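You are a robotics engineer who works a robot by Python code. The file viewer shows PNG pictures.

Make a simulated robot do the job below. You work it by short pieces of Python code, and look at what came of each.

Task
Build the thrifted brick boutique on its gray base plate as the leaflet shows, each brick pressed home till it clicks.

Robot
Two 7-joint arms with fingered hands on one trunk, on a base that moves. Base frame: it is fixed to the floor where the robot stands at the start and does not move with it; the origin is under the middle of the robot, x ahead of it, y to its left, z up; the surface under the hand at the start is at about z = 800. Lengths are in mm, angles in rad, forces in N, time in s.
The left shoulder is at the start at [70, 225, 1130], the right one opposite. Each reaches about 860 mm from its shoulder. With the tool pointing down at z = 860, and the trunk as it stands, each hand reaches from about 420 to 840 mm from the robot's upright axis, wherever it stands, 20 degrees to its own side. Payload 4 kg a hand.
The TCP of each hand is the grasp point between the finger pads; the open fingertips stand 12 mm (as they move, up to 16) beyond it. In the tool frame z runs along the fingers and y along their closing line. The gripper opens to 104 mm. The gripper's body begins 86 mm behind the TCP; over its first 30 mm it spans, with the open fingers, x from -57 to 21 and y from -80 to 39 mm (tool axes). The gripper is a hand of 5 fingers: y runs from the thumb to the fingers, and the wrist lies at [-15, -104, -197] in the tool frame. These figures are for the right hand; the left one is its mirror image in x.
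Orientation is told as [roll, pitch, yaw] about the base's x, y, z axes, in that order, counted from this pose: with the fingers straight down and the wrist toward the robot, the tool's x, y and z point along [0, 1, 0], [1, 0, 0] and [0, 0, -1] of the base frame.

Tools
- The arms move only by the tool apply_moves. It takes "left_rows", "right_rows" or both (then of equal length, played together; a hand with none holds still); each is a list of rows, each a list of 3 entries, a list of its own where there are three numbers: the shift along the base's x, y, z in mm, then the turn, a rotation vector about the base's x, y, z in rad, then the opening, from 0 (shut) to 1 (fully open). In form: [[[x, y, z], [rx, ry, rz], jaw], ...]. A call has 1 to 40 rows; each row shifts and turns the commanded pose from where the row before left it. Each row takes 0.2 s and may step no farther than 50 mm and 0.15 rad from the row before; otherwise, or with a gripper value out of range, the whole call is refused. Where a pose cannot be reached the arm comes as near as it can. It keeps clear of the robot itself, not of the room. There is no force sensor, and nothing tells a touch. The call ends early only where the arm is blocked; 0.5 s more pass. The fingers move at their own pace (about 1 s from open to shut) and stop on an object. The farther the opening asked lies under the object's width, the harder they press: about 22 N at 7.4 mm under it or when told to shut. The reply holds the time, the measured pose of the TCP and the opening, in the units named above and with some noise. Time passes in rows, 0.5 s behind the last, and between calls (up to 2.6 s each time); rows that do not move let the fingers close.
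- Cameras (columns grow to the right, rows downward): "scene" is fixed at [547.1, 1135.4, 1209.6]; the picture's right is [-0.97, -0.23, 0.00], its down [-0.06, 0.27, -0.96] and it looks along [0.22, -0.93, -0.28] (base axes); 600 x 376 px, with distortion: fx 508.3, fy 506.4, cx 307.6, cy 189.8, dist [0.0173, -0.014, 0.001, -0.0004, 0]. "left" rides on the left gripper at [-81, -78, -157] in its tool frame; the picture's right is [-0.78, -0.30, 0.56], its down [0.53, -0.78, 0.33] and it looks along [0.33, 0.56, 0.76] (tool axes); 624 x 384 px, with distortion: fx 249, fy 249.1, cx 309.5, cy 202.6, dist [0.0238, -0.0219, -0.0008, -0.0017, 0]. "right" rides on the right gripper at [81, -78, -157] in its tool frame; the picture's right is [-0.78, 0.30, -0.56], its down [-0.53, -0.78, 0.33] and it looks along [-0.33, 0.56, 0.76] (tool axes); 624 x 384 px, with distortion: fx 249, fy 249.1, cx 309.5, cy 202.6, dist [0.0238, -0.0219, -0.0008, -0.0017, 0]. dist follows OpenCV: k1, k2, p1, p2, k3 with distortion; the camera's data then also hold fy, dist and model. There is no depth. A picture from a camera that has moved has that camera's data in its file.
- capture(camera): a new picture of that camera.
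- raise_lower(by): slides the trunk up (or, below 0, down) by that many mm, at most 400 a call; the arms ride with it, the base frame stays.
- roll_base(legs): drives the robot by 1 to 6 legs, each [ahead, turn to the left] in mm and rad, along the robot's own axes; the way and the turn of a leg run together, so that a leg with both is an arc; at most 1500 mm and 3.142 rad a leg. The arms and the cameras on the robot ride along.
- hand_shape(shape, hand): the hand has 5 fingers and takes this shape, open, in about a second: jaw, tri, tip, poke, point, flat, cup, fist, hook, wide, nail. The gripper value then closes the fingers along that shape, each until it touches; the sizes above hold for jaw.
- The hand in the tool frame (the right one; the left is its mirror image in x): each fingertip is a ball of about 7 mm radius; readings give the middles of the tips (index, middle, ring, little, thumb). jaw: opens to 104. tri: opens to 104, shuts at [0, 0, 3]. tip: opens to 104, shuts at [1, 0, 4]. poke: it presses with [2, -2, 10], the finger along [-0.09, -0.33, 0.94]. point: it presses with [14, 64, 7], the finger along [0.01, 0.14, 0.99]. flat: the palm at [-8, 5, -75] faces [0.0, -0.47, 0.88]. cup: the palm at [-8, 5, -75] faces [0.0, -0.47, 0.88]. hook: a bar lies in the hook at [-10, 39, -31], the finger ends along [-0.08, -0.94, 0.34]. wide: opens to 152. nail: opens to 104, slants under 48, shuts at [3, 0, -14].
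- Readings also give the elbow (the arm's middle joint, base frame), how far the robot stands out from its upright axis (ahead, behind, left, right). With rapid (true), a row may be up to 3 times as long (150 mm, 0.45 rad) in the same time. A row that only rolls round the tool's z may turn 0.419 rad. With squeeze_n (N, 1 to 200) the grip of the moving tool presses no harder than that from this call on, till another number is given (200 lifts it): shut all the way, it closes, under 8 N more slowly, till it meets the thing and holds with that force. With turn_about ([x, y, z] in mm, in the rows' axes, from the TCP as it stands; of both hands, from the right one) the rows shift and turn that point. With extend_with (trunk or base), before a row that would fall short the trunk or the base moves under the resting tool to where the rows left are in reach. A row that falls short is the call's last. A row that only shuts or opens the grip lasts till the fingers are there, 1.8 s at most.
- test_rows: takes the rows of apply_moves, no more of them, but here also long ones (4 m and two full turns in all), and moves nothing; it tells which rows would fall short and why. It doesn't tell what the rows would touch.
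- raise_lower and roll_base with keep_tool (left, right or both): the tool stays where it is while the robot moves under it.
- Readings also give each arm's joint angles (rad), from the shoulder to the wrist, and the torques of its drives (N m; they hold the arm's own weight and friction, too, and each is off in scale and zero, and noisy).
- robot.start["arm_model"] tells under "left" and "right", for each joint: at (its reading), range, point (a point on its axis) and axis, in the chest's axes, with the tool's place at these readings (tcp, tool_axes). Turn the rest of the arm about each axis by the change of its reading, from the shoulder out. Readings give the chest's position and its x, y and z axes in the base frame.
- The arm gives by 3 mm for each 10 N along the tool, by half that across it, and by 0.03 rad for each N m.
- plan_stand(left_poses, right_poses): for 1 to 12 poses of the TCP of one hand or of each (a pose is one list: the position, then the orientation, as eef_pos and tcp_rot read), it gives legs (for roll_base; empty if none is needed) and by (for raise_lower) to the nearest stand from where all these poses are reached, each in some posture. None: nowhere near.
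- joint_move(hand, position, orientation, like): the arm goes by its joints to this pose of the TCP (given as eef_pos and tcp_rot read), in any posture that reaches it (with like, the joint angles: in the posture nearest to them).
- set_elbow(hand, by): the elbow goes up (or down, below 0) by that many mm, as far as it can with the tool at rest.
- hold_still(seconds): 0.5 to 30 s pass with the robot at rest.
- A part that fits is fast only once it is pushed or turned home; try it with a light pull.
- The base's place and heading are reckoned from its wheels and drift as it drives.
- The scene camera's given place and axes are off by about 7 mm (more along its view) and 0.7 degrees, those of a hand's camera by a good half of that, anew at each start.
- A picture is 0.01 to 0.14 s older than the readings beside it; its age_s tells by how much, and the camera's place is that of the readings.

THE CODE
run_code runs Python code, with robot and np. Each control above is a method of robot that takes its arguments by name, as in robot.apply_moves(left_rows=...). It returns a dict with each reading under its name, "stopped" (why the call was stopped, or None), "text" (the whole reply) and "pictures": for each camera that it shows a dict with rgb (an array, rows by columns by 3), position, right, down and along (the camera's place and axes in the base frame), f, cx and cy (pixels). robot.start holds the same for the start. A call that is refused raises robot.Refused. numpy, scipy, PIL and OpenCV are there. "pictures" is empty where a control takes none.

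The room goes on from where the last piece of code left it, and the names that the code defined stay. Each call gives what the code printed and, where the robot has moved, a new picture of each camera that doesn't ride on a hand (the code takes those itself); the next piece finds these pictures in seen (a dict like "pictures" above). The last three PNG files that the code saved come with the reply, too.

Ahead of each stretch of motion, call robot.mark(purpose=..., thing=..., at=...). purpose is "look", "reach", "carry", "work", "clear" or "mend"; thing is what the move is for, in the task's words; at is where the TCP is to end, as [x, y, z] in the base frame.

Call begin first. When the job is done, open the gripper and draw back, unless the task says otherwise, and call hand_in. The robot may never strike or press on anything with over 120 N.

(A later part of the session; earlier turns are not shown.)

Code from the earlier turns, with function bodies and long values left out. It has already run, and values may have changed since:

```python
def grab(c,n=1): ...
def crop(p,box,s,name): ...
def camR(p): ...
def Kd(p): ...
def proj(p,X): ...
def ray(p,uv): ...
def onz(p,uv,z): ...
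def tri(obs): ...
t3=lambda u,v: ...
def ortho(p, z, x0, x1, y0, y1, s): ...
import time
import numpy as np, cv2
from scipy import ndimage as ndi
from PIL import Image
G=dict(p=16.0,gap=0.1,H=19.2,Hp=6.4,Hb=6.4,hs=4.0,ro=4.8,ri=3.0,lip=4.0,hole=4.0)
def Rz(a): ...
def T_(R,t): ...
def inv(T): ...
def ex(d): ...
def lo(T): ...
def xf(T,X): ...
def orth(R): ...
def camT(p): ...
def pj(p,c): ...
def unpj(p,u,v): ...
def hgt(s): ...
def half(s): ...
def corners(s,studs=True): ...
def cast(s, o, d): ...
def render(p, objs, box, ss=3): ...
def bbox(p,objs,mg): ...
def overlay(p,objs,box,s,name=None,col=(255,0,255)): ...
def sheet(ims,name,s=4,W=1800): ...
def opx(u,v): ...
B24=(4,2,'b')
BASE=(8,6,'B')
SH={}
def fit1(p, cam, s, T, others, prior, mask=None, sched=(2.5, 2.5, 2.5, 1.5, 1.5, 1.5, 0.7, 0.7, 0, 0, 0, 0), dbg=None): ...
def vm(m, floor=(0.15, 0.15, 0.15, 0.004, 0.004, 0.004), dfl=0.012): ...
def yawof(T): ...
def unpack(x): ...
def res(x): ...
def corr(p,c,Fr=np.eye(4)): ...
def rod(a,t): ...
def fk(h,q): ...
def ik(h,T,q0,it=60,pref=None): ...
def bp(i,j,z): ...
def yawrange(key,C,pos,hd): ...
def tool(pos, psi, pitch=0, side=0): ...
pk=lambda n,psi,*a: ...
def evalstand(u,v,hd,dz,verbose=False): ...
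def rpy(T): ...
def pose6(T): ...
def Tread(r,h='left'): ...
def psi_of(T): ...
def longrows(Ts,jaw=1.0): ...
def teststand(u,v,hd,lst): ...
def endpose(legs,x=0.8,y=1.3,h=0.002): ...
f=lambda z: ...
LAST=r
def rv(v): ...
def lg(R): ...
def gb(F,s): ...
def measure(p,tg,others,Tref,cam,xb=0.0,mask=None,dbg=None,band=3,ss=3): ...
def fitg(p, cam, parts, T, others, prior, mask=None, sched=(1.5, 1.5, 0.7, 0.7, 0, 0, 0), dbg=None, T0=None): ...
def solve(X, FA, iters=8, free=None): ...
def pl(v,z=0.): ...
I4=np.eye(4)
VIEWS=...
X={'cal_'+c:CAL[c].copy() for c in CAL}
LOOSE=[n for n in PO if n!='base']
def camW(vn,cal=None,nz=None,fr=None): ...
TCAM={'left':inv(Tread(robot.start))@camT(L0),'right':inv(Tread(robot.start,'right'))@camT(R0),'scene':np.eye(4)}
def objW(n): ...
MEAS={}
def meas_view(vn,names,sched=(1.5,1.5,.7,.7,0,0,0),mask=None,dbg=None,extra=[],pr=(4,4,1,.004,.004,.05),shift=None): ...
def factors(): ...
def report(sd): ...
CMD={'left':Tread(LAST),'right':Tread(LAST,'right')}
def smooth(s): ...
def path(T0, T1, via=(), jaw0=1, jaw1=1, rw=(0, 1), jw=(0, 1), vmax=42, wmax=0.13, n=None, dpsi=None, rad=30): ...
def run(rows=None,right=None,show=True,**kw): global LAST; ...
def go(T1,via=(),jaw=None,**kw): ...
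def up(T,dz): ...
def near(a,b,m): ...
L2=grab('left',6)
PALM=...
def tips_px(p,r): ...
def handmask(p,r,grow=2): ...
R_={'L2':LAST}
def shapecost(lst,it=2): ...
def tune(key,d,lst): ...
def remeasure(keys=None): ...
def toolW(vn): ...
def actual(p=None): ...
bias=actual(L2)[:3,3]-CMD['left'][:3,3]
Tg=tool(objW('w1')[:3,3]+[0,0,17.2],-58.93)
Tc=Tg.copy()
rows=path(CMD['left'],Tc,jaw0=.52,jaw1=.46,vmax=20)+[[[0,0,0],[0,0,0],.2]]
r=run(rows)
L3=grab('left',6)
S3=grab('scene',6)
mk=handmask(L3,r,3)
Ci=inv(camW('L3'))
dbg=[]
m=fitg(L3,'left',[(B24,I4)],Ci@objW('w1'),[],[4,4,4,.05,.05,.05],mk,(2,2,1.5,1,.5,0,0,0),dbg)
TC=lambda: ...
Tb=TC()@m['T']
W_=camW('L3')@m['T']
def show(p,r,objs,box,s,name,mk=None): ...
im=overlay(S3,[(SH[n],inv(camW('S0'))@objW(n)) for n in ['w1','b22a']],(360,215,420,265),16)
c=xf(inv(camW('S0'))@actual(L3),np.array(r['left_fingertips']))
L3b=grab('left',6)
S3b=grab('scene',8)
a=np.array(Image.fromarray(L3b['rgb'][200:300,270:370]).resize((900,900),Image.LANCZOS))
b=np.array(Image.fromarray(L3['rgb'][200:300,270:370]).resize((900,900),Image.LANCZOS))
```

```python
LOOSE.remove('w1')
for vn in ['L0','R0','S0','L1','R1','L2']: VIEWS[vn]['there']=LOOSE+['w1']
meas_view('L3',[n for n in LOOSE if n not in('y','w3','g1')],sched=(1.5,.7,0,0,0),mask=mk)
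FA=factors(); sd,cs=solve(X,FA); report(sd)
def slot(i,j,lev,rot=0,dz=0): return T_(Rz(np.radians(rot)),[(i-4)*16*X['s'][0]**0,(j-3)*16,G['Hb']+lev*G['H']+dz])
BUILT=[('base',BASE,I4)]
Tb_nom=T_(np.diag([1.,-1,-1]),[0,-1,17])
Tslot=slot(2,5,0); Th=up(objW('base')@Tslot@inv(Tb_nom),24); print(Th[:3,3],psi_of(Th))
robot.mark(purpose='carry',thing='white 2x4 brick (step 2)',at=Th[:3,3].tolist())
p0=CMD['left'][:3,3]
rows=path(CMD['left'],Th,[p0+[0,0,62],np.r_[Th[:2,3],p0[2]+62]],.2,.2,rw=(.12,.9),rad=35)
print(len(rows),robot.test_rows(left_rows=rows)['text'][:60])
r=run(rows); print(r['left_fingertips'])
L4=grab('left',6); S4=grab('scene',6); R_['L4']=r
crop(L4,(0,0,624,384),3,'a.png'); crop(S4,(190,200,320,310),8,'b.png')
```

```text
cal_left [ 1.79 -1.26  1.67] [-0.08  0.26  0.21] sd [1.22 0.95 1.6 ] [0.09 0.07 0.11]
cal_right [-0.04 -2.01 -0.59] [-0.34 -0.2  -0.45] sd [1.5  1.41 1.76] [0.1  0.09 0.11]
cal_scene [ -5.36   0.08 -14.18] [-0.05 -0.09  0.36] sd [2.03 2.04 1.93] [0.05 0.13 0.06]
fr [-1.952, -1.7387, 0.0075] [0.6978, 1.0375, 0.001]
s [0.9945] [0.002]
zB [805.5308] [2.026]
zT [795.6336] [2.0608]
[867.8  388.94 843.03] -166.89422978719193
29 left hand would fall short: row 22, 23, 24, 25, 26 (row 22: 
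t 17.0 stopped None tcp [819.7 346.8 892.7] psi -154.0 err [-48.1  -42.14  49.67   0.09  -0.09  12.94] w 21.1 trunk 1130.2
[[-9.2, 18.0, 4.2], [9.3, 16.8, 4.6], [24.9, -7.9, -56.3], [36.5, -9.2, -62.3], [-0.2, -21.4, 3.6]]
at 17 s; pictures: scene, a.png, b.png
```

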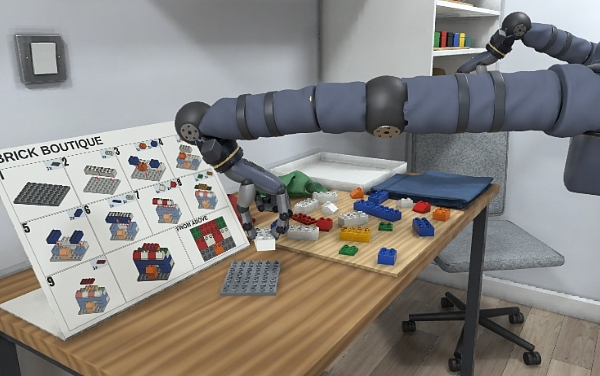

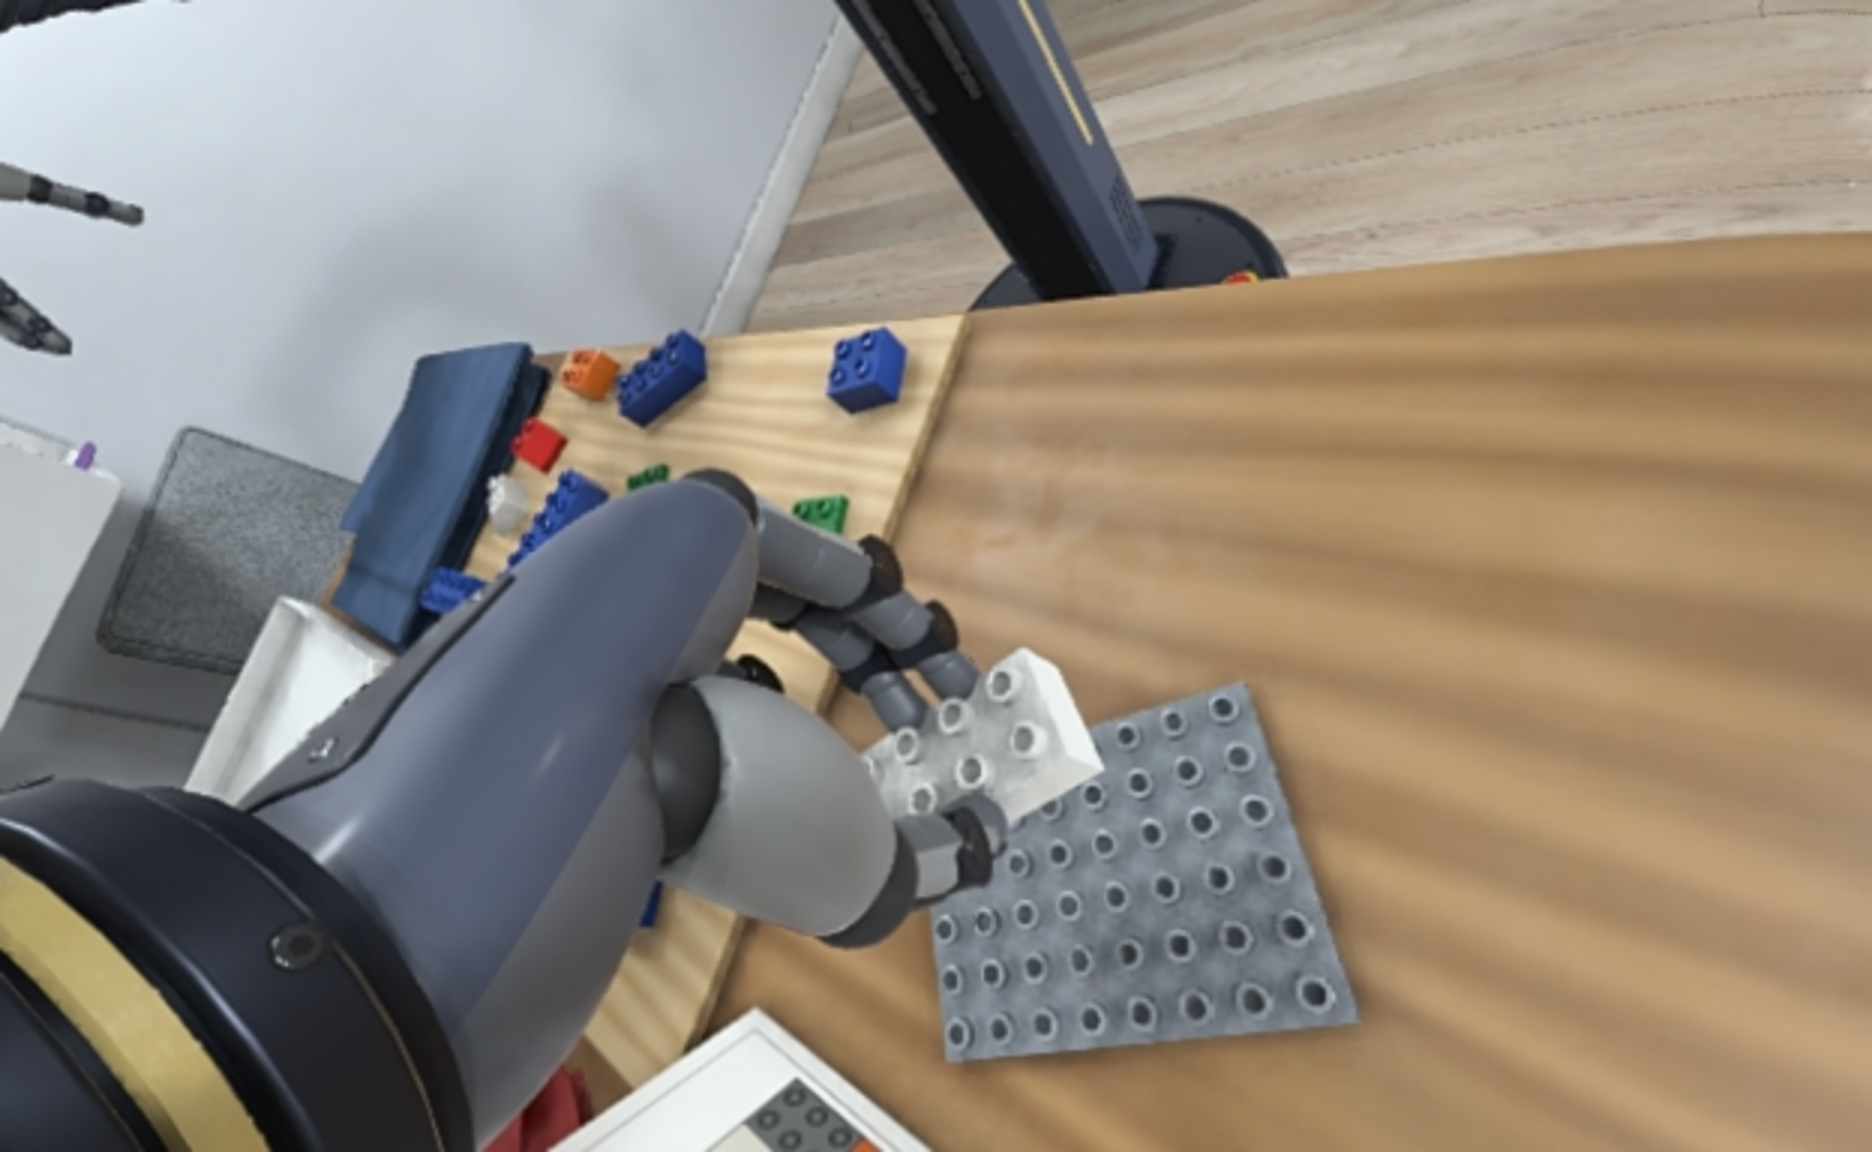

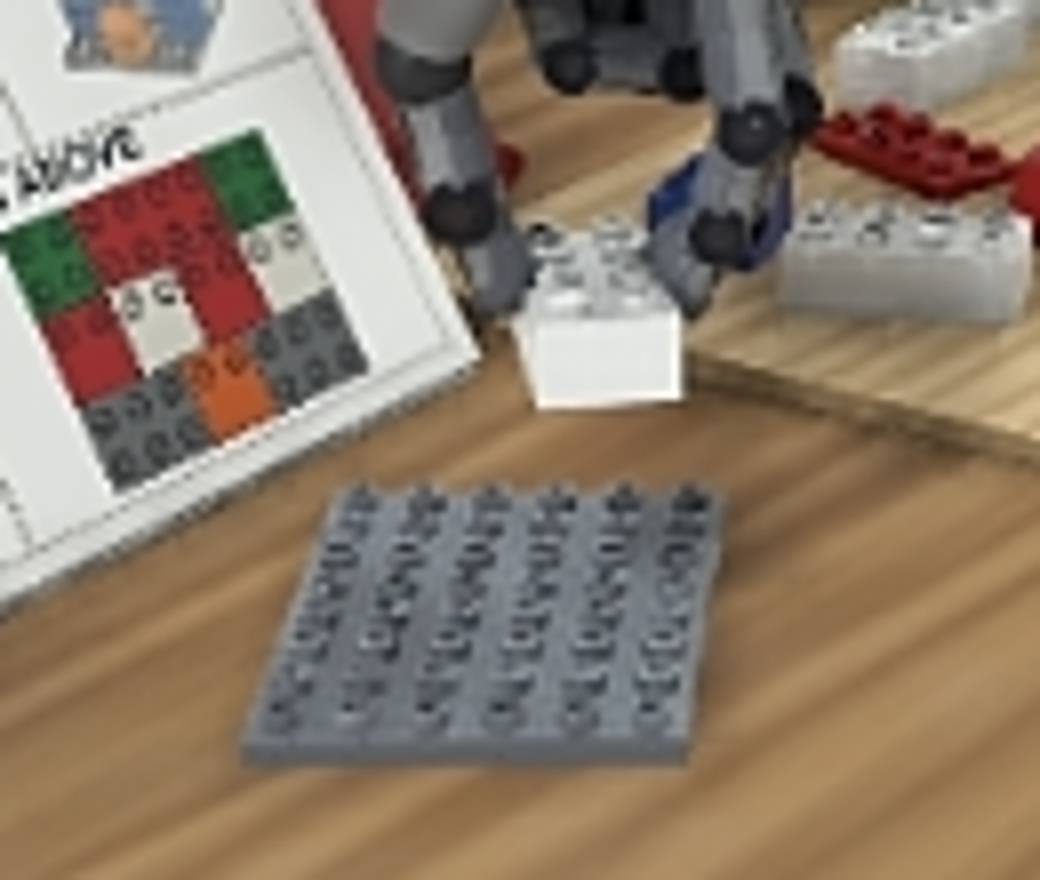

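```python
print(r['text'])
print(robot.test_rows(left_rows=[[[0,0,0],[0,0,0],.2]])['text'])
print('tips by reading',xf(Tread(r),np.array(r['left_fingertips'])))
mk=handmask(L4,r,2); VIEWS['L4']=dict(p=L4,cam='left',fr=False,mask=mk,there=list(LOOSE))
mh=fitg(L4,'left',[(B24,I4)],inv(TC())@Tb,[],[4,4,4,.05,.05,.05],mk,(2,2,1.5,1,.5,0,0,0)); print('in hand',(TC()@mh['T'])[:3,3],np.degrees(lg((TC()@mh['T'])[:3,:3]@np.diag([1,-1,-1]))))
dbg=[]
meas_view('L4',['base','b22a','b24a','o22','rs2'],sched=(3,3,2.5,2.5,1.5,1.5,.7,0,0,0),mask=mk,extra=[(B24,mh['T'])],pr=(6,6,3,.01,.01,.05),dbg=dbg)
FA=factors(); sd,cs=solve(X,FA); report(sd); print([(k,round(c)) for k,c in zip(MEAS,cs) if c>12],np.median(cs))
for vn in VIEWS: print(vn,X['v_'+vn][:3],X['v_'+vn][3:]*1000)
Ci=inv(camW('L4')); show(L4,r,[(BASE,Ci@objW('base')),(B24,mh['T'])],(260,170,470,370),6,'a.png',mk); sheet(dbg,'b.png',3)
```

```text
t: 17.0
left_eef_pos: [819.7, 346.8, 892.7]
left_tcp_rot: [-0.001, 0.002, -2.687]
left_gripper_width: 21.1
left_shape: tri
left_fingertips: [[-9.2, 18.0, 4.2], [9.3, 16.8, 4.6], [24.9, -7.9, -56.3], [36.5, -9.2, -62.3], [-0.2, -21.4, 3.6]]
left_joint angles: [1.576, 0.515, -2.218, 0.239, 2.487, -2.014, -2.66]
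left_joint torques: [19.94, -0.21, 1.7, -3.45, 0.13, -0.66, 0.0]
left_elbow: [611.9, 357.9, 1118.6]
left hand out of reach, approached as far as the arm can: row 22 (row 22: joint 6 at its end (1 is at the shoulder); short by 14.0 mm and 0.07 rad)
right_eef_pos: [448.4, -384.2, 1057.1]
right_tcp_rot: [-0.001, 0.002, -0.304]
right_gripper_width: 103.6
right_shape: jaw
right_fingertips: [[5.9, 58.4, 3.0], [-11.3, 59.0, 4.1], [-28.5, 58.9, -0.6], [-43.6, 56.8, -18.4], [0.2, -59.0, 2.2]]
right_joint angles: [1.309, 1.583, -0.859, 2.175, -1.674, 1.405, -2.538]
right_joint torques: [7.4, 4.74, 7.84, -0.12, -0.28, -0.48, 0.17]
right_elbow: [67.6, -444.8, 1140.3]
left joints allow a turn about the tool's z of: [0.0, -1.92]
trunk travel left (down, up): [-625.0, 315.0]
robot x, y, heading: [152.6, 110.3, -0.306]
stands out: [712.0, 270.0, 540.0, 623.0]
chest position: [151.9, 110.2, 1130.2]
chest axes: [[0.9544, -0.2986, 0.0001], [0.2986, 0.9544, 0.0004], [-0.0002, -0.0003, 1.0]]
every row is in reach
left fingertips at the last pose, as now bent (base frame): [[801.0, 348.0, 885.0], [809.0, 332.0, 885.0], [838.0, 328.0, 945.0], [844.0, 319.0, 951.0], [839.0, 357.0, 886.0]]
tips by reading [[799.49 347.17 888.47]
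 [808.7  331.08 888.06]
 [837.65 327.8  948.99]
 [843.91 317.94 954.98]
 [838.84 356.38 889.14]]
in hand [-3.68 -5.73 19.45] [ 8.93 -6.77  0.06]
cal_left [ 0.54 -0.1   1.99] [-0.18  0.14  0.02] sd [1.11 0.8  1.48] [0.07 0.05 0.08]
cal_right [-1.36 -4.35 -0.55] [-0.19 -0.25 -0.6 ] sd [1.28 1.03 1.62] [0.09 0.09 0.09]
cal_scene [ -2.84   0.68 -17.28] [-0.06 -0.3   0.3 ] sd [1.6  1.97 1.37] [0.05 0.1  0.05]
fr [-1.1516, -2.941, 0.0078] [0.5649, 0.8848, 0.001]
s [0.9943] [0.0016]
zB [805.6761] [1.9395]
zT [795.8531] [1.9537]
[(('L0', 'w1'), 12), (('L1', 'w3'), 30), (('L1', 'w4'), 17), (('L3', 'b24b'), 13)] 2.772756052823073
L0 [-0.1  -0.09 -0.35] [-0.21  0.46  0.46]
R0 [ 0.05  0.08 -0.21] [0.13 0.57 0.01]
S0 [-0.  0. -0.] [-0. -0.  0.]
L1 [0.2  0.31 0.47] [0.96 1.14 0.49]
R1 [ 0.01 -0.02  0.19] [ 0.59 -0.92 -0.42]
L2 [ 0.22 -0.14  0.5 ] [ 0.77 -0.55 -0.23]
L3 [-0.5  -0.1  -0.31] [-0.14 -1.13 -1.19]
L4 [ 0.18  0.04 -0.29] [-1.09  0.05  0.42]
at 17 s; pictures: scene, a.png, b.png
```

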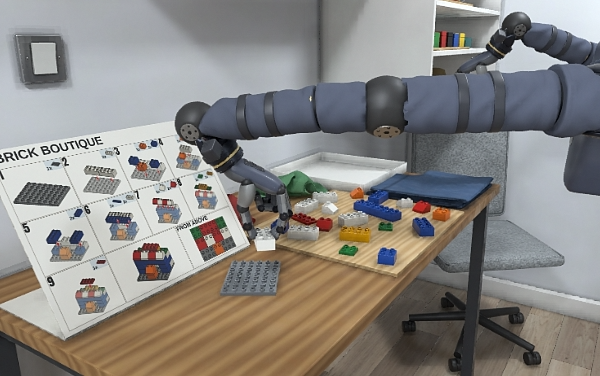

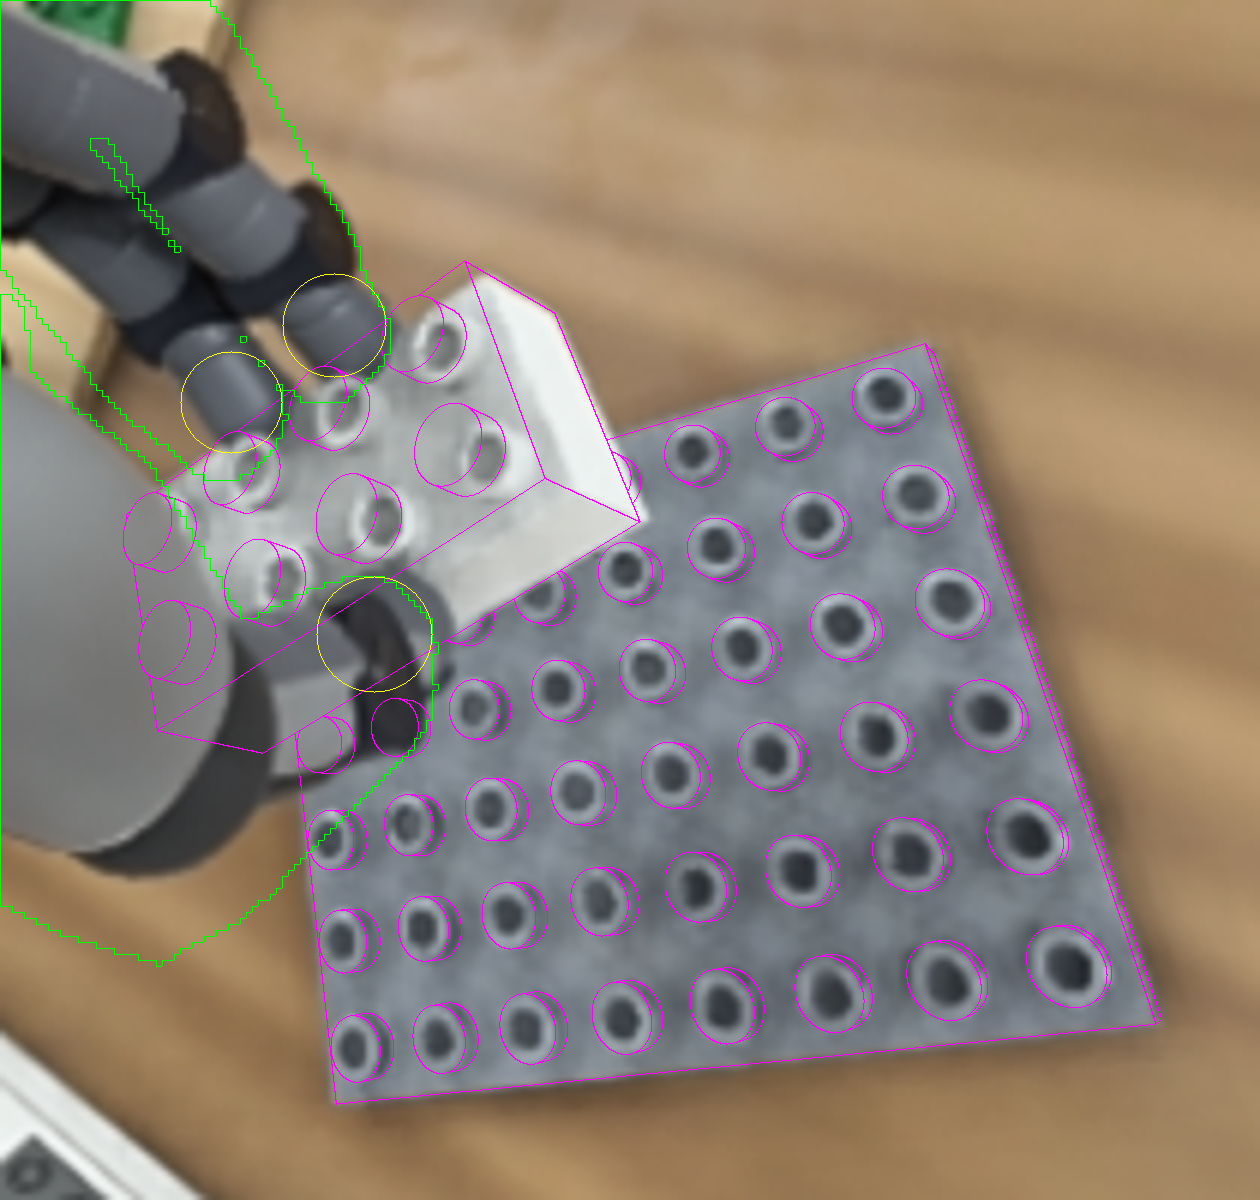

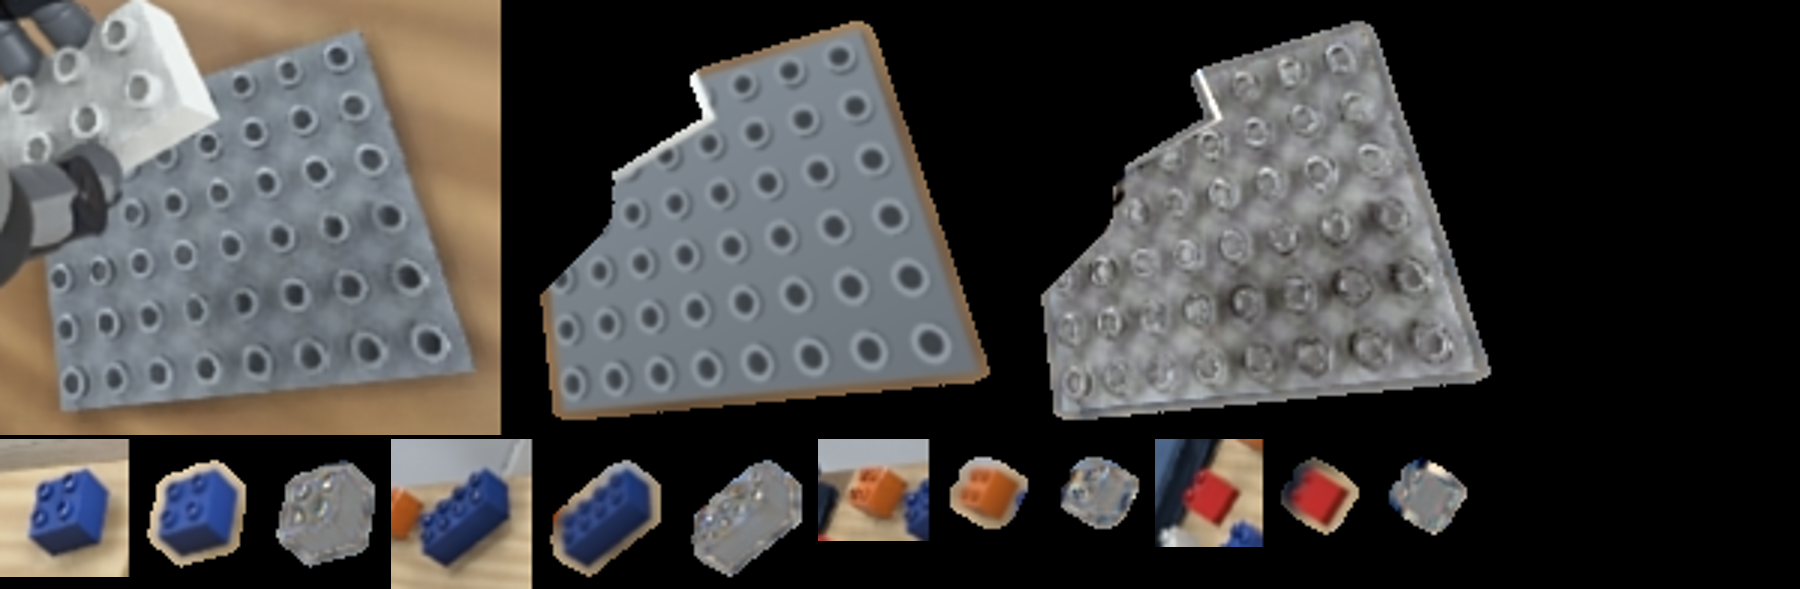

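```python
FLIP=np.diag([1.,-1,-1])
def inhand(T,R0=FLIP):
    B=TC()@T; return np.r_[B[:3,3],np.degrees(lg(B[:3,:3]@R0.T))]
best=[]
for dz in (20,24,28):
  for dy in (-4,0):
    m=fitg(L4,'left',[(B24,I4)],inv(TC())@T_(FLIP,[0,dy,dz]),[(BASE,Ci@objW('base'))],[4,4,4,.08,.08,.05],mk,(1.5,1.5,1,.5,0,0,0,0)); print(dz,dy,inhand(m['T']),round(m['cost'],3)); best.append(m)
mh=min(best,key=lambda m:m['cost'])
print('at pick',inhand(inv(TCAM['left']@ex(np.array([1.67,-.46,1.07,*np.radians([-.1,.26,.24])])))@Tb))
show(L4,r,[(B24,mh['T'])],(260,170,400,310),9,'a.png')
Cs=inv(camW('S0')); im=overlay(S4,[(B24,Cs@camW('L4')@mh['T'])],(235,205,300,260),16)
c=xf(Cs@toolW('L4'),np.array(r['left_fingertips']))
for t,cc in zip(pj(S3,c),c): cv2.circle(im,(int((t[0]+.5-235)*16),int((t[1]+.5-205)*16)),int(7*508/cc[2]*16),(255,255,0),1)
Image.fromarray(im).save('b.png')
```

```text
20 -4 [ 0.53 -2.34 26.67  1.07 -3.23  0.25] 1.172
20 0 [-1.59 -6.83 18.44 11.26 -4.05 -1.44] 1.38
24 -4 [ 1.06 -1.75 28.41  1.47 -2.75  0.22] 1.14
24 0 [-0.1  -3.49 24.13  2.38 -3.23 -0.23] 1.211
28 -4 [ 2.01  0.27 33.93 -2.65 -5.79  0.69] 1.299
28 0 [ 1.11 -1.67 28.55  1.52 -2.68  0.27] 1.137
at pick [ 2.38  0.04 19.97  0.49  0.11 -0.91]
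at 17 s; pictures: a.png, b.png
```

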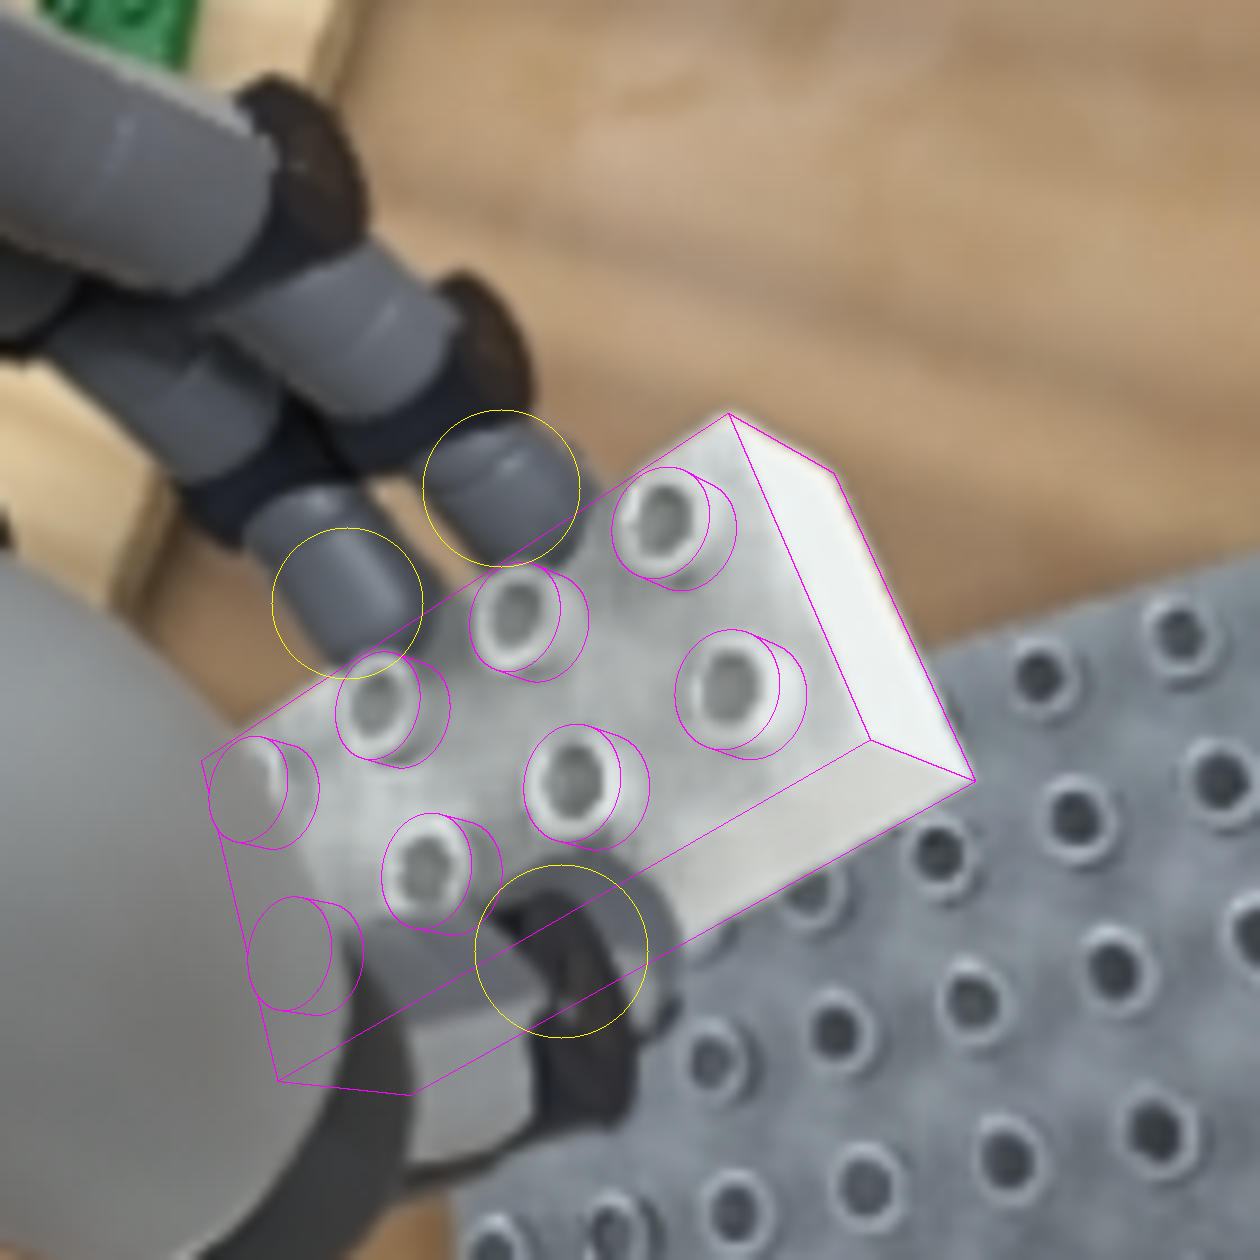

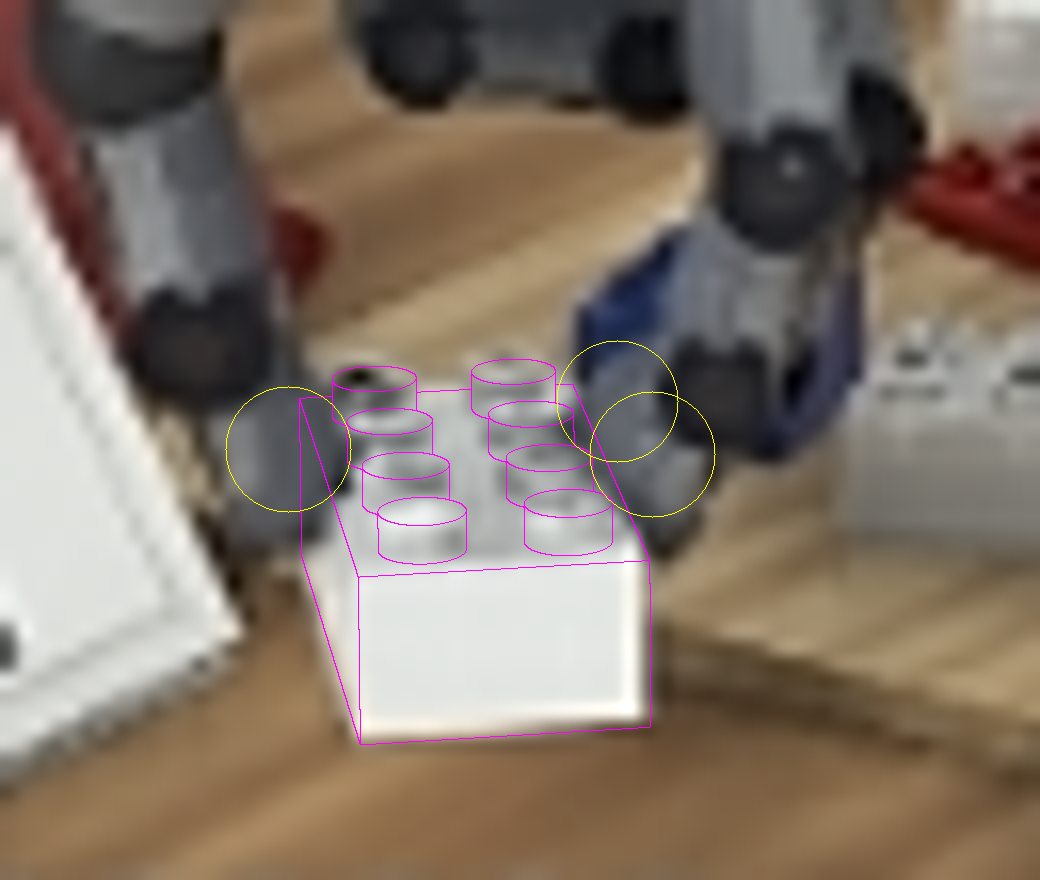

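```python
CMD['left']=Tread(LAST); CMD['left'][:3,3]+=[.6,.8,-3.3]
def safe(rows):
    t=robot.test_rows(left_rows=rows)['text']
    if not t.startswith('every row is in reach'): raise RuntimeError(t)
def aim(Tw,Tb,psi):
    # tool pose that puts the held brick at Tw, for the symmetric copy nearest to heading psi
    c=[Tw@T_(Rz(k*np.pi),[0,0,0])@inv(Tb) for k in(0,1)]
    return min(c,key=lambda T:abs((psi_of(T)-psi+180)%360-180))
Tb=T_(FLIP,[1,-2,27.5]); Th=up(aim(objW('base')@Tslot,Tb,13),18); print(Th[:3,3],psi_of(Th))
p0=CMD['left'][:3,3]
rows=path(CMD['left'],Th,[[845,375,875]],.2,.2,rw=(0,.9),rad=35,dpsi=psi_of(Th)-psi_of(CMD['left']),wmax=.145)
print(len(rows),psi_of(Th)-psi_of(CMD['left'])); safe(rows)
robot.mark(purpose='mend',thing='white 2x4 brick (step 2)',at=Th[:3,3].tolist())
r=run(rows); print(r['left_fingertips'],r['left_joint angles'])
L5=grab('left',6); S5=grab('scene',6); R_['L5']=r
crop(L5,(0,0,624,384),3,'a.png'); crop(S5,(190,200,320,310),8,'b.png')
```

```text
[871.23 391.61 847.75] 13.343379640954637
35 167.29713919260683
t 24.4 stopped None tcp [871.5 390.6 848.9] psi 13.4 err [ 0.27 -1.01  1.15  0.18 -0.02  0.06] w 21.1 trunk 1132.7
[[-9.2, 18.0, 4.2], [9.3, 16.8, 4.6], [24.9, -7.9, -56.3], [36.5, -9.2, -62.3], [-0.2, -21.4, 3.6]] [1.751, 1.141, -2.093, 1.513, 1.026, -0.88, 1.204]
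at 24 s; pictures: scene, a.png, b.png
```

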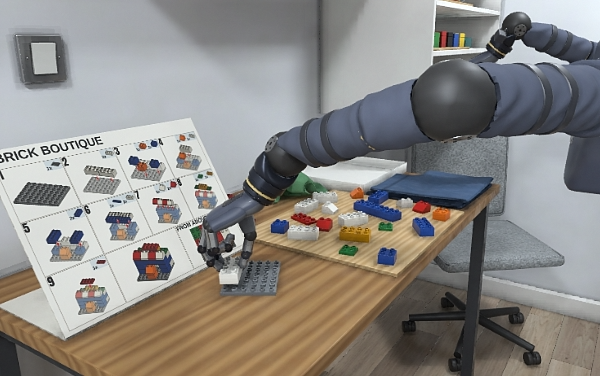

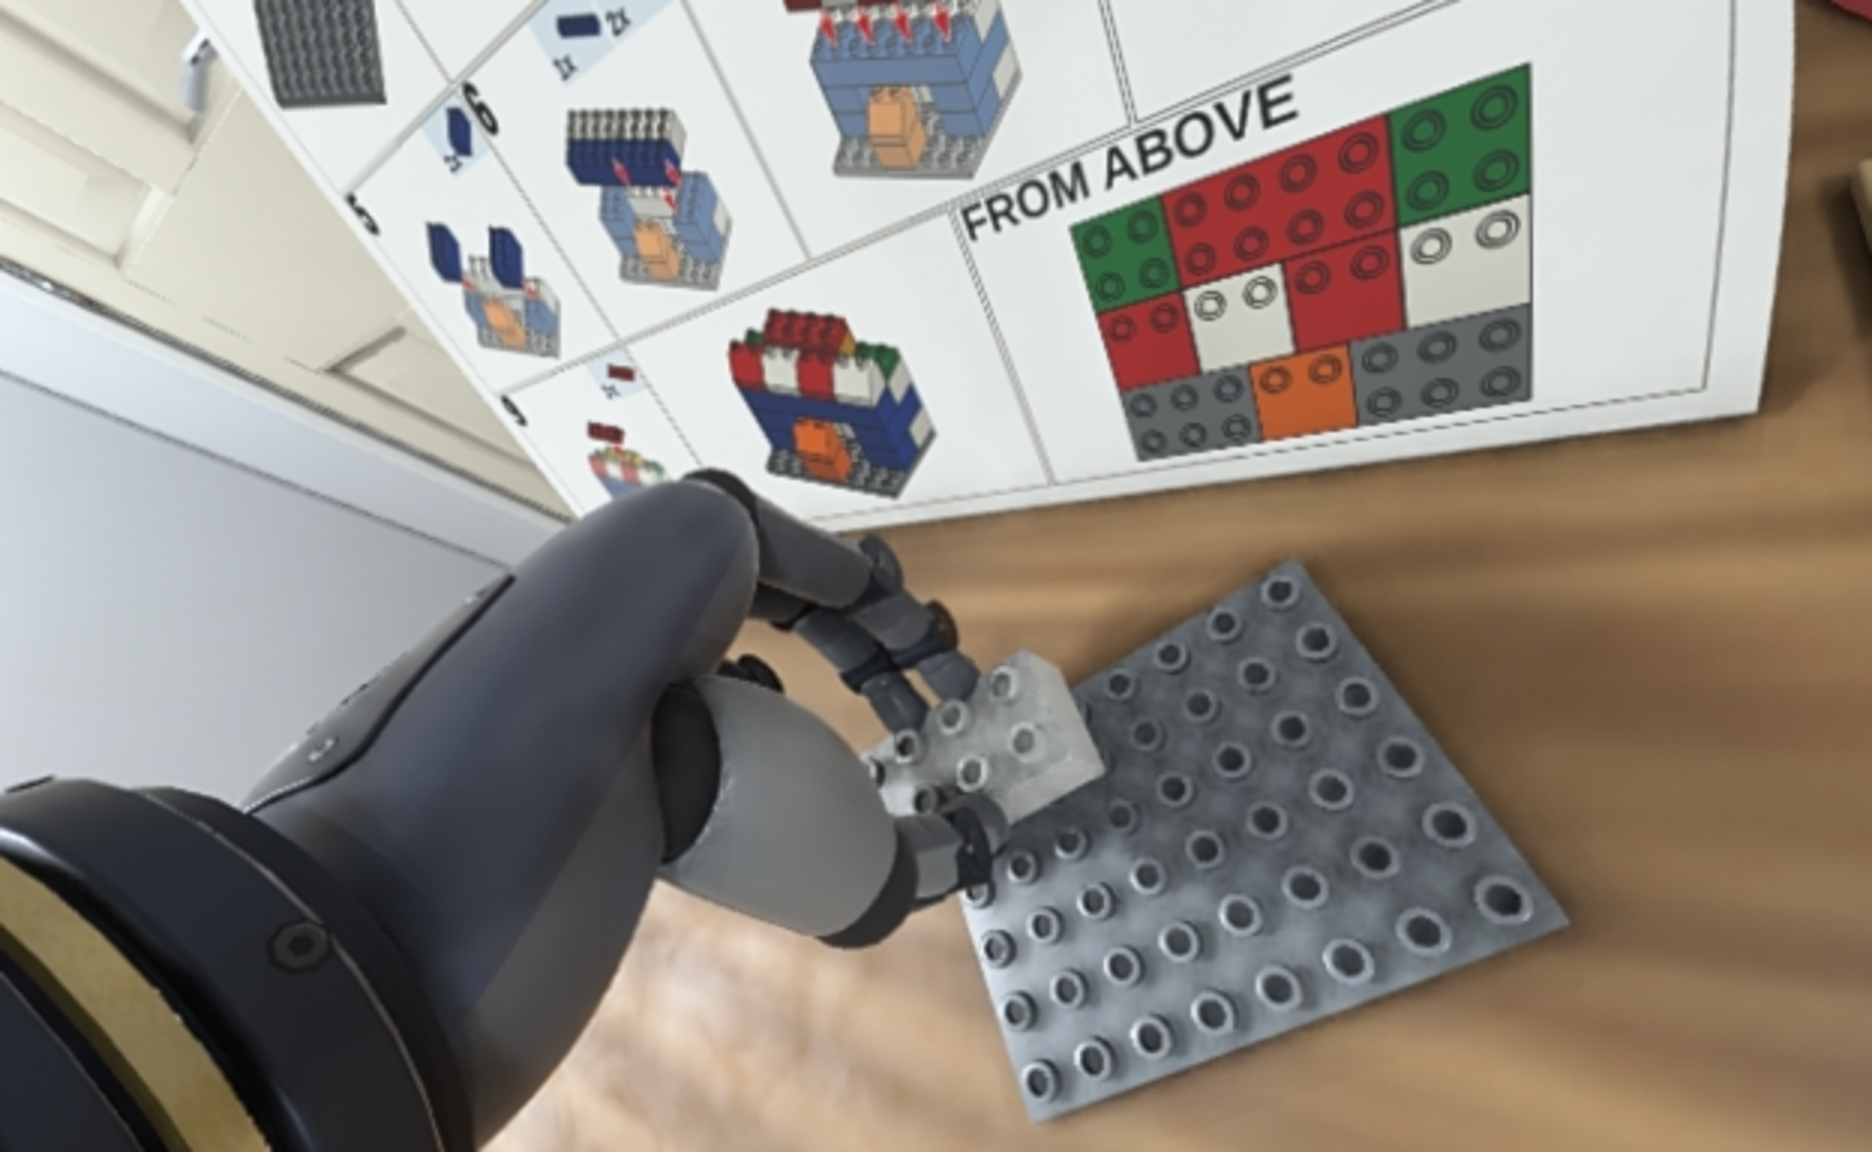

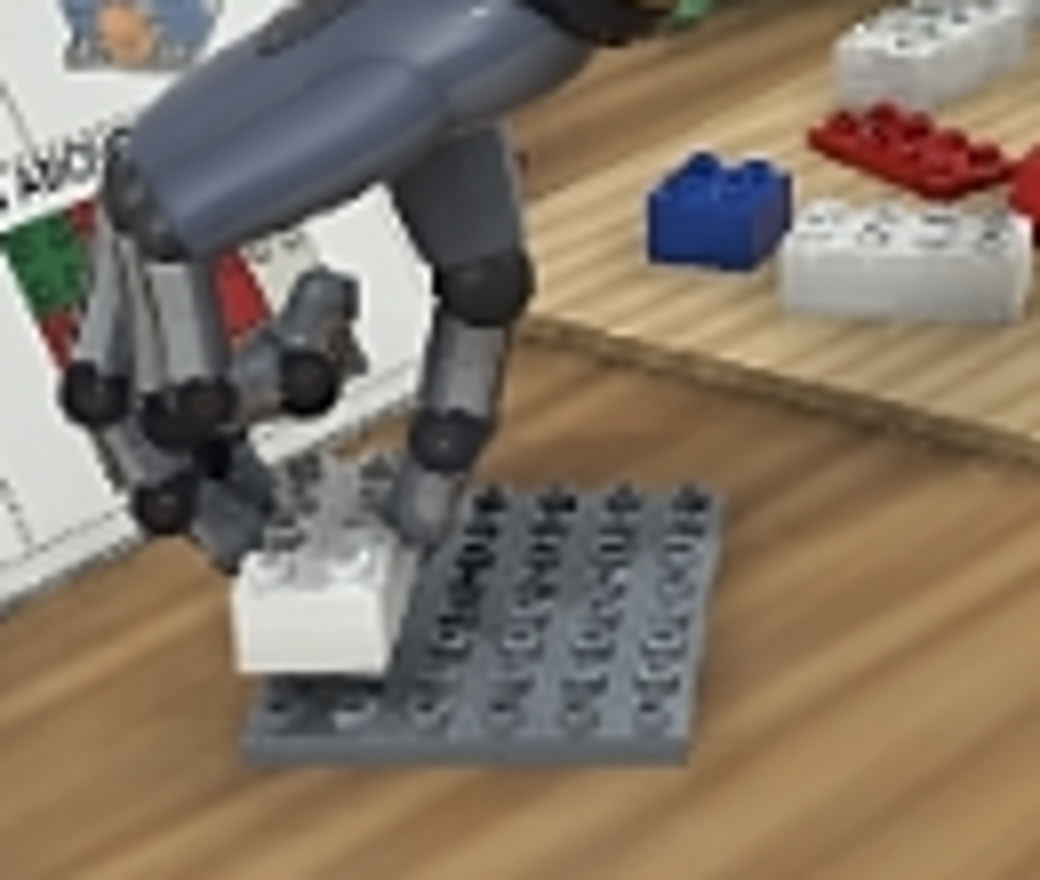

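```python
s_=float(X['s'][0])
for k in ['p','H','Hp','Hb','hs','ro','ri','lip']: G[k]*=s_
for m in MEAS.values():
    for k in('T','Tl'): m[k]=m[k].copy(); m[k][:3,3]*=s_
X['s'][0]=1; print(G)
def slot(i,j,lev,rot=0,dz=0): return T_(Rz(np.radians(rot)),[(i-4)*G['p'],(j-3)*G['p'],G['Hb']+lev*G['H']+dz])
def chains(r):
    t=np.array(r['left_fingertips'],float); out=[]
    for k in(0,1):
        a=t[k]; out.append([(a+[0,-1,4],7.),(a+[0,9,-8],9.),([a[0],30+.35*a[1],-33],10.),([a[0],30,-80],13.)])
    for k in(2,3):
        a=t[k]
        if a[2]<-35: out.append([(a,8.),([a[0],3,-40],9.),([a[0],25,-40],10.),([a[0],28,-80],12.)])
        else: out.append([(a+[0,-1,4],7.),(a+[0,9,-8],9.),([a[0],30+.35*a[1],-38],10.),([a[0],30,-80],13.)])
    a=t[4]; out.append([(a+[0,0,5],7.5),(a+[0,-8,-13],10.),([a[0],-26+.45*a[1],-50],13.),([0,-25,-90],22.)])
    out.append([([15,25,-85],30.),([15,-50,-130],38.),([15,-104,-197],50.)])
    return out
def scenemask(p,r,Tt,grow=1):
    m=np.zeros((376*3,600*3),np.uint8); Ci=inv(camW('S0'))@Tt
    for ch in chains(r):
        for (a,ra),(b,rb) in zip(ch[:-1],ch[1:]):
            for f in np.linspace(0,1,10):
                c=xf(Ci,np.array(a)*(1-f)+np.array(b)*f); uv=(pj(p,c)[0]+.5)*3; cv2.circle(m,(int(uv[0]),int(uv[1])),int((ra*(1-f)+rb*f)*508/c[2]*3),1,-1)
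    return ndi.binary_dilation(cv2.resize(m*255,(600,376),interpolation=cv2.INTER_AREA)>100,iterations=grow)
def handmask(p,r,grow=1):
    m=np.zeros((384*3,624*3),np.uint8); cv2.fillPoly(m,[np.round(PALM*3).astype(np.int32)],1); t=(pj(p,xf(inv(TCAM['left']@ex(CALM)),np.array(r['left_fingertips'])))+.5)*3
    def cap(a,ra,b,rb):
        for f in np.linspace(0,1,25): cv2.circle(m,tuple(np.round(np.array(a)*(1-f)+np.array(b)*f).astype(int).tolist()),int(ra*(1-f)+rb*f),1,-1)
    pip=np.array([860,540])+(t[0]-[925,628])*[.3,.45]
    cap((760,525),36,pip,38); d=t[0]+[-10,-40]; cap(pip,38,d,36); cap(d,30,t[0]+[10,3],25)
    d=t[1]+[-20,-30]; cap((780,590),32,d,32); cap(d,28,t[1]+[10,5],24)
    d=t[4]+[0,18]; cap((865,880),62,d,38); cap(d,34,t[4]+[16,2],30)
    if r['left_shape'] not in('tri','tip','nail'):
        for k in(2,3): cap((760,640),32,t[k]+[10,4],27)
    return ndi.binary_dilation(cv2.resize(m*255,(624,384),interpolation=cv2.INTER_AREA)>100,iterations=grow)
CALM=X['cal_left'].copy()
def parts(): return [(s,t) for n,s,t in BUILT]
def addview(vn,p,r):
    VIEWS[vn]=dict(p=p,cam='left',fr=False,mask=handmask(p,r),there=list(LOOSE)); R_[vn]=r; X['v_'+vn]=np.zeros(6); return VIEWS[vn]['mask']
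def relate(vn,S,shape,Tb0,slotT,wide=False,useS=True,draw=True):
    # pose of the held (or just placed) brick against the structure
    v=VIEWS[vn]; p=v['p']; mk=v['mask']; r=R_[vn]; Cs=inv(camW(vn))@objW('base'); Tc0=inv(TC())@Tb0
    sch=(2,1.5,1,.5,0,0,0) if wide else (1,.5,0,0)
    ms=fitg(p,'left',parts(),Cs,[(shape,Tc0)],[2,2,1.5,.002,.002,.01],mk,sch); Cs=ms['T']; st=[(s,Cs@t) for s,t in parts()]
    cand=[fitg(p,'left',[(shape,I4)],T_(I4[:3,:3],inv(TC())[:3,:3]@[0,0,dz])@Tc0,st,[3,3,3,.06,.06,.05],mk,(1.5,1,1,.5,0,0,0,0)) for dz in((0,4,-4) if wide else (0,))]
    mb=min([c for c in cand if c],key=lambda m:m['cost'])
    ms=fitg(p,'left',parts(),Cs,[(shape,mb['T'])],[2,2,1.5,.002,.002,.01],mk,(0,0),T0=inv(camW(vn))@objW('base')); Cs=ms['T']
    MEAS[vn,'base']=ms; T1=inv(Cs)@mb['T']; vs=[(Cs,vm(mb,floor=(.1,.1,.1,.006,.006,.003),dfl=.005))]; ims=[]
    e=lambda T:np.r_[(inv(slotT)@T)[:3,3],np.degrees(lg((inv(slotT)@T)[:3,:3]))]
    print(' hand cam:',e(T1),'cost %.2f'%mb['cost'])
    if useS:
        Tt=objW('base')@inv(Cs)@inv(TC()); sm=scenemask(S,r,Tt); C2=inv(camW('S0'))@objW('base')
        m2=fitg(S,'scene',parts(),C2,[(shape,C2@T1)],[.5,1.,1.,.001,.001,.005],sm,(.5,0,0)); C2=m2['T'] if m2 else C2
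        m3=fitg(S,'scene',[(shape,I4)],C2@T1,[(s,C2@t) for s,t in parts()],[1,2,2,.03,.03,.02],sm,(.7,0,0,0))
        if m3: vs.append((C2,vm(m3,floor=(.3,.3,.3,.01,.01,.01),dfl=.01))); print(' scene   :',e(inv(C2)@m3['T']),'cost %.2f n %d'%(m3['cost'],m3['n']))
    Z={'d':np.zeros(6)}; FA=[(lambda d,C=C,v=v:v['L']@(lo(v['Ti']@C@T1@ex(d))-v['d']),['d'],False) for C,v in vs]+[(lambda d:d/[5,5,5,.05,.05,.05],['d'],False)]
    sd,_=solve(Z,FA,4); T1=T1@ex(Z['d']); Tb=TC()@Cs@T1
    print(' fused   :',e(T1),'sd',sd['d'][:3],'| in hand',Tb[:3,3],'| plate moved',(lo(inv(objW('base'))@camW(vn)@Cs)*[1,1,1,57,57,57]))
    if draw:
        ob=[(s,Cs@t) for s,t in parts()]+[(shape,Cs@T1)]; c=pj(p,(Cs@T1)[:3,3])[0].astype(int); x0=int(np.clip(c[0]-85,0,624-170)); y0=int(np.clip(c[1]-80,0,384-150))
        ims.append(show(p,r,ob,(x0,y0,x0+170,y0+150),6,None))
        if useS: ims.append(overlay(S,[(s,C2@t) for s,t in parts()]+[(shape,C2@T1)],(208,205,293,305),9))
        sheet(ims,'fit.png',1)
    return dict(T=T1,Tb=Tb,Cs=Cs,e=e(T1))
Tslot=slot(2,5,0); addview('L5',L5,LAST); t0=time.time()
q=relate('L5',S5,B24,T_(rv([0,-.04,0])@FLIP,[1,-2,27.5]),Tslot,wide=True); print(time.time()-t0)
FA=factors(); sd,cs=solve(X,FA); report(sd); print(objW('base')[:3,3],np.degrees(X['o_base'][2]),X['v_L5'])
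```

```text
{'p': 15.90905398386029, 'gap': 0.17, 'H': 19.090864780632348, 'Hp': 6.164758418745862, 'Hb': 6.363621593544116, 'hs': 4.37498984556158, 'ro': 4.772716195158087, 'ri': 2.9829476219738043, 'lip': 6.363621593544116, 'hole': 3.5, 'flat': 0.2}
 hand cam: [ -1.97  -0.49  16.85  -3.09   1.96 179.91] cost 1.13
 scene   : [ -2.05  -0.88  17.38  -0.85   2.5  179.95] cost 1.11 n 649
 fused   : [ -1.73  -0.78  17.51  -2.58   2.1  179.96] sd [0.23 0.2  0.34] | in hand [ 0.19 -2.85 26.42] | plate moved [ 2.09  0.19  1.51  0.26 -0.24 -0.1 ]
20.243430137634277
cal_left [0.04 0.43 2.13] [-0.1   0.18  0.11] sd [1.09 0.71 1.46] [0.06 0.04 0.06]
cal_right [-1.88 -4.23 -1.12] [-0.26 -0.21 -0.52] sd [1.27 0.99 1.58] [0.08 0.08 0.09]
cal_scene [ -3.83   0.57 -16.57] [-0.05 -0.22  0.33] sd [1.5  1.97 1.28] [0.05 0.09 0.05]
fr [-0.598, -2.5631, 0.0073] [0.5198, 0.7928, 0.0009]
s [0.9994] [0.0015]
zB [805.9482] [1.9361]
zT [796.1031] [1.9506]
[845.77 353.12 796.1 ] -76.80734114519215 [ 0.47 -0.07 -0.04  0.    0.    0.  ]
at 24 s; pictures: fit.png
```

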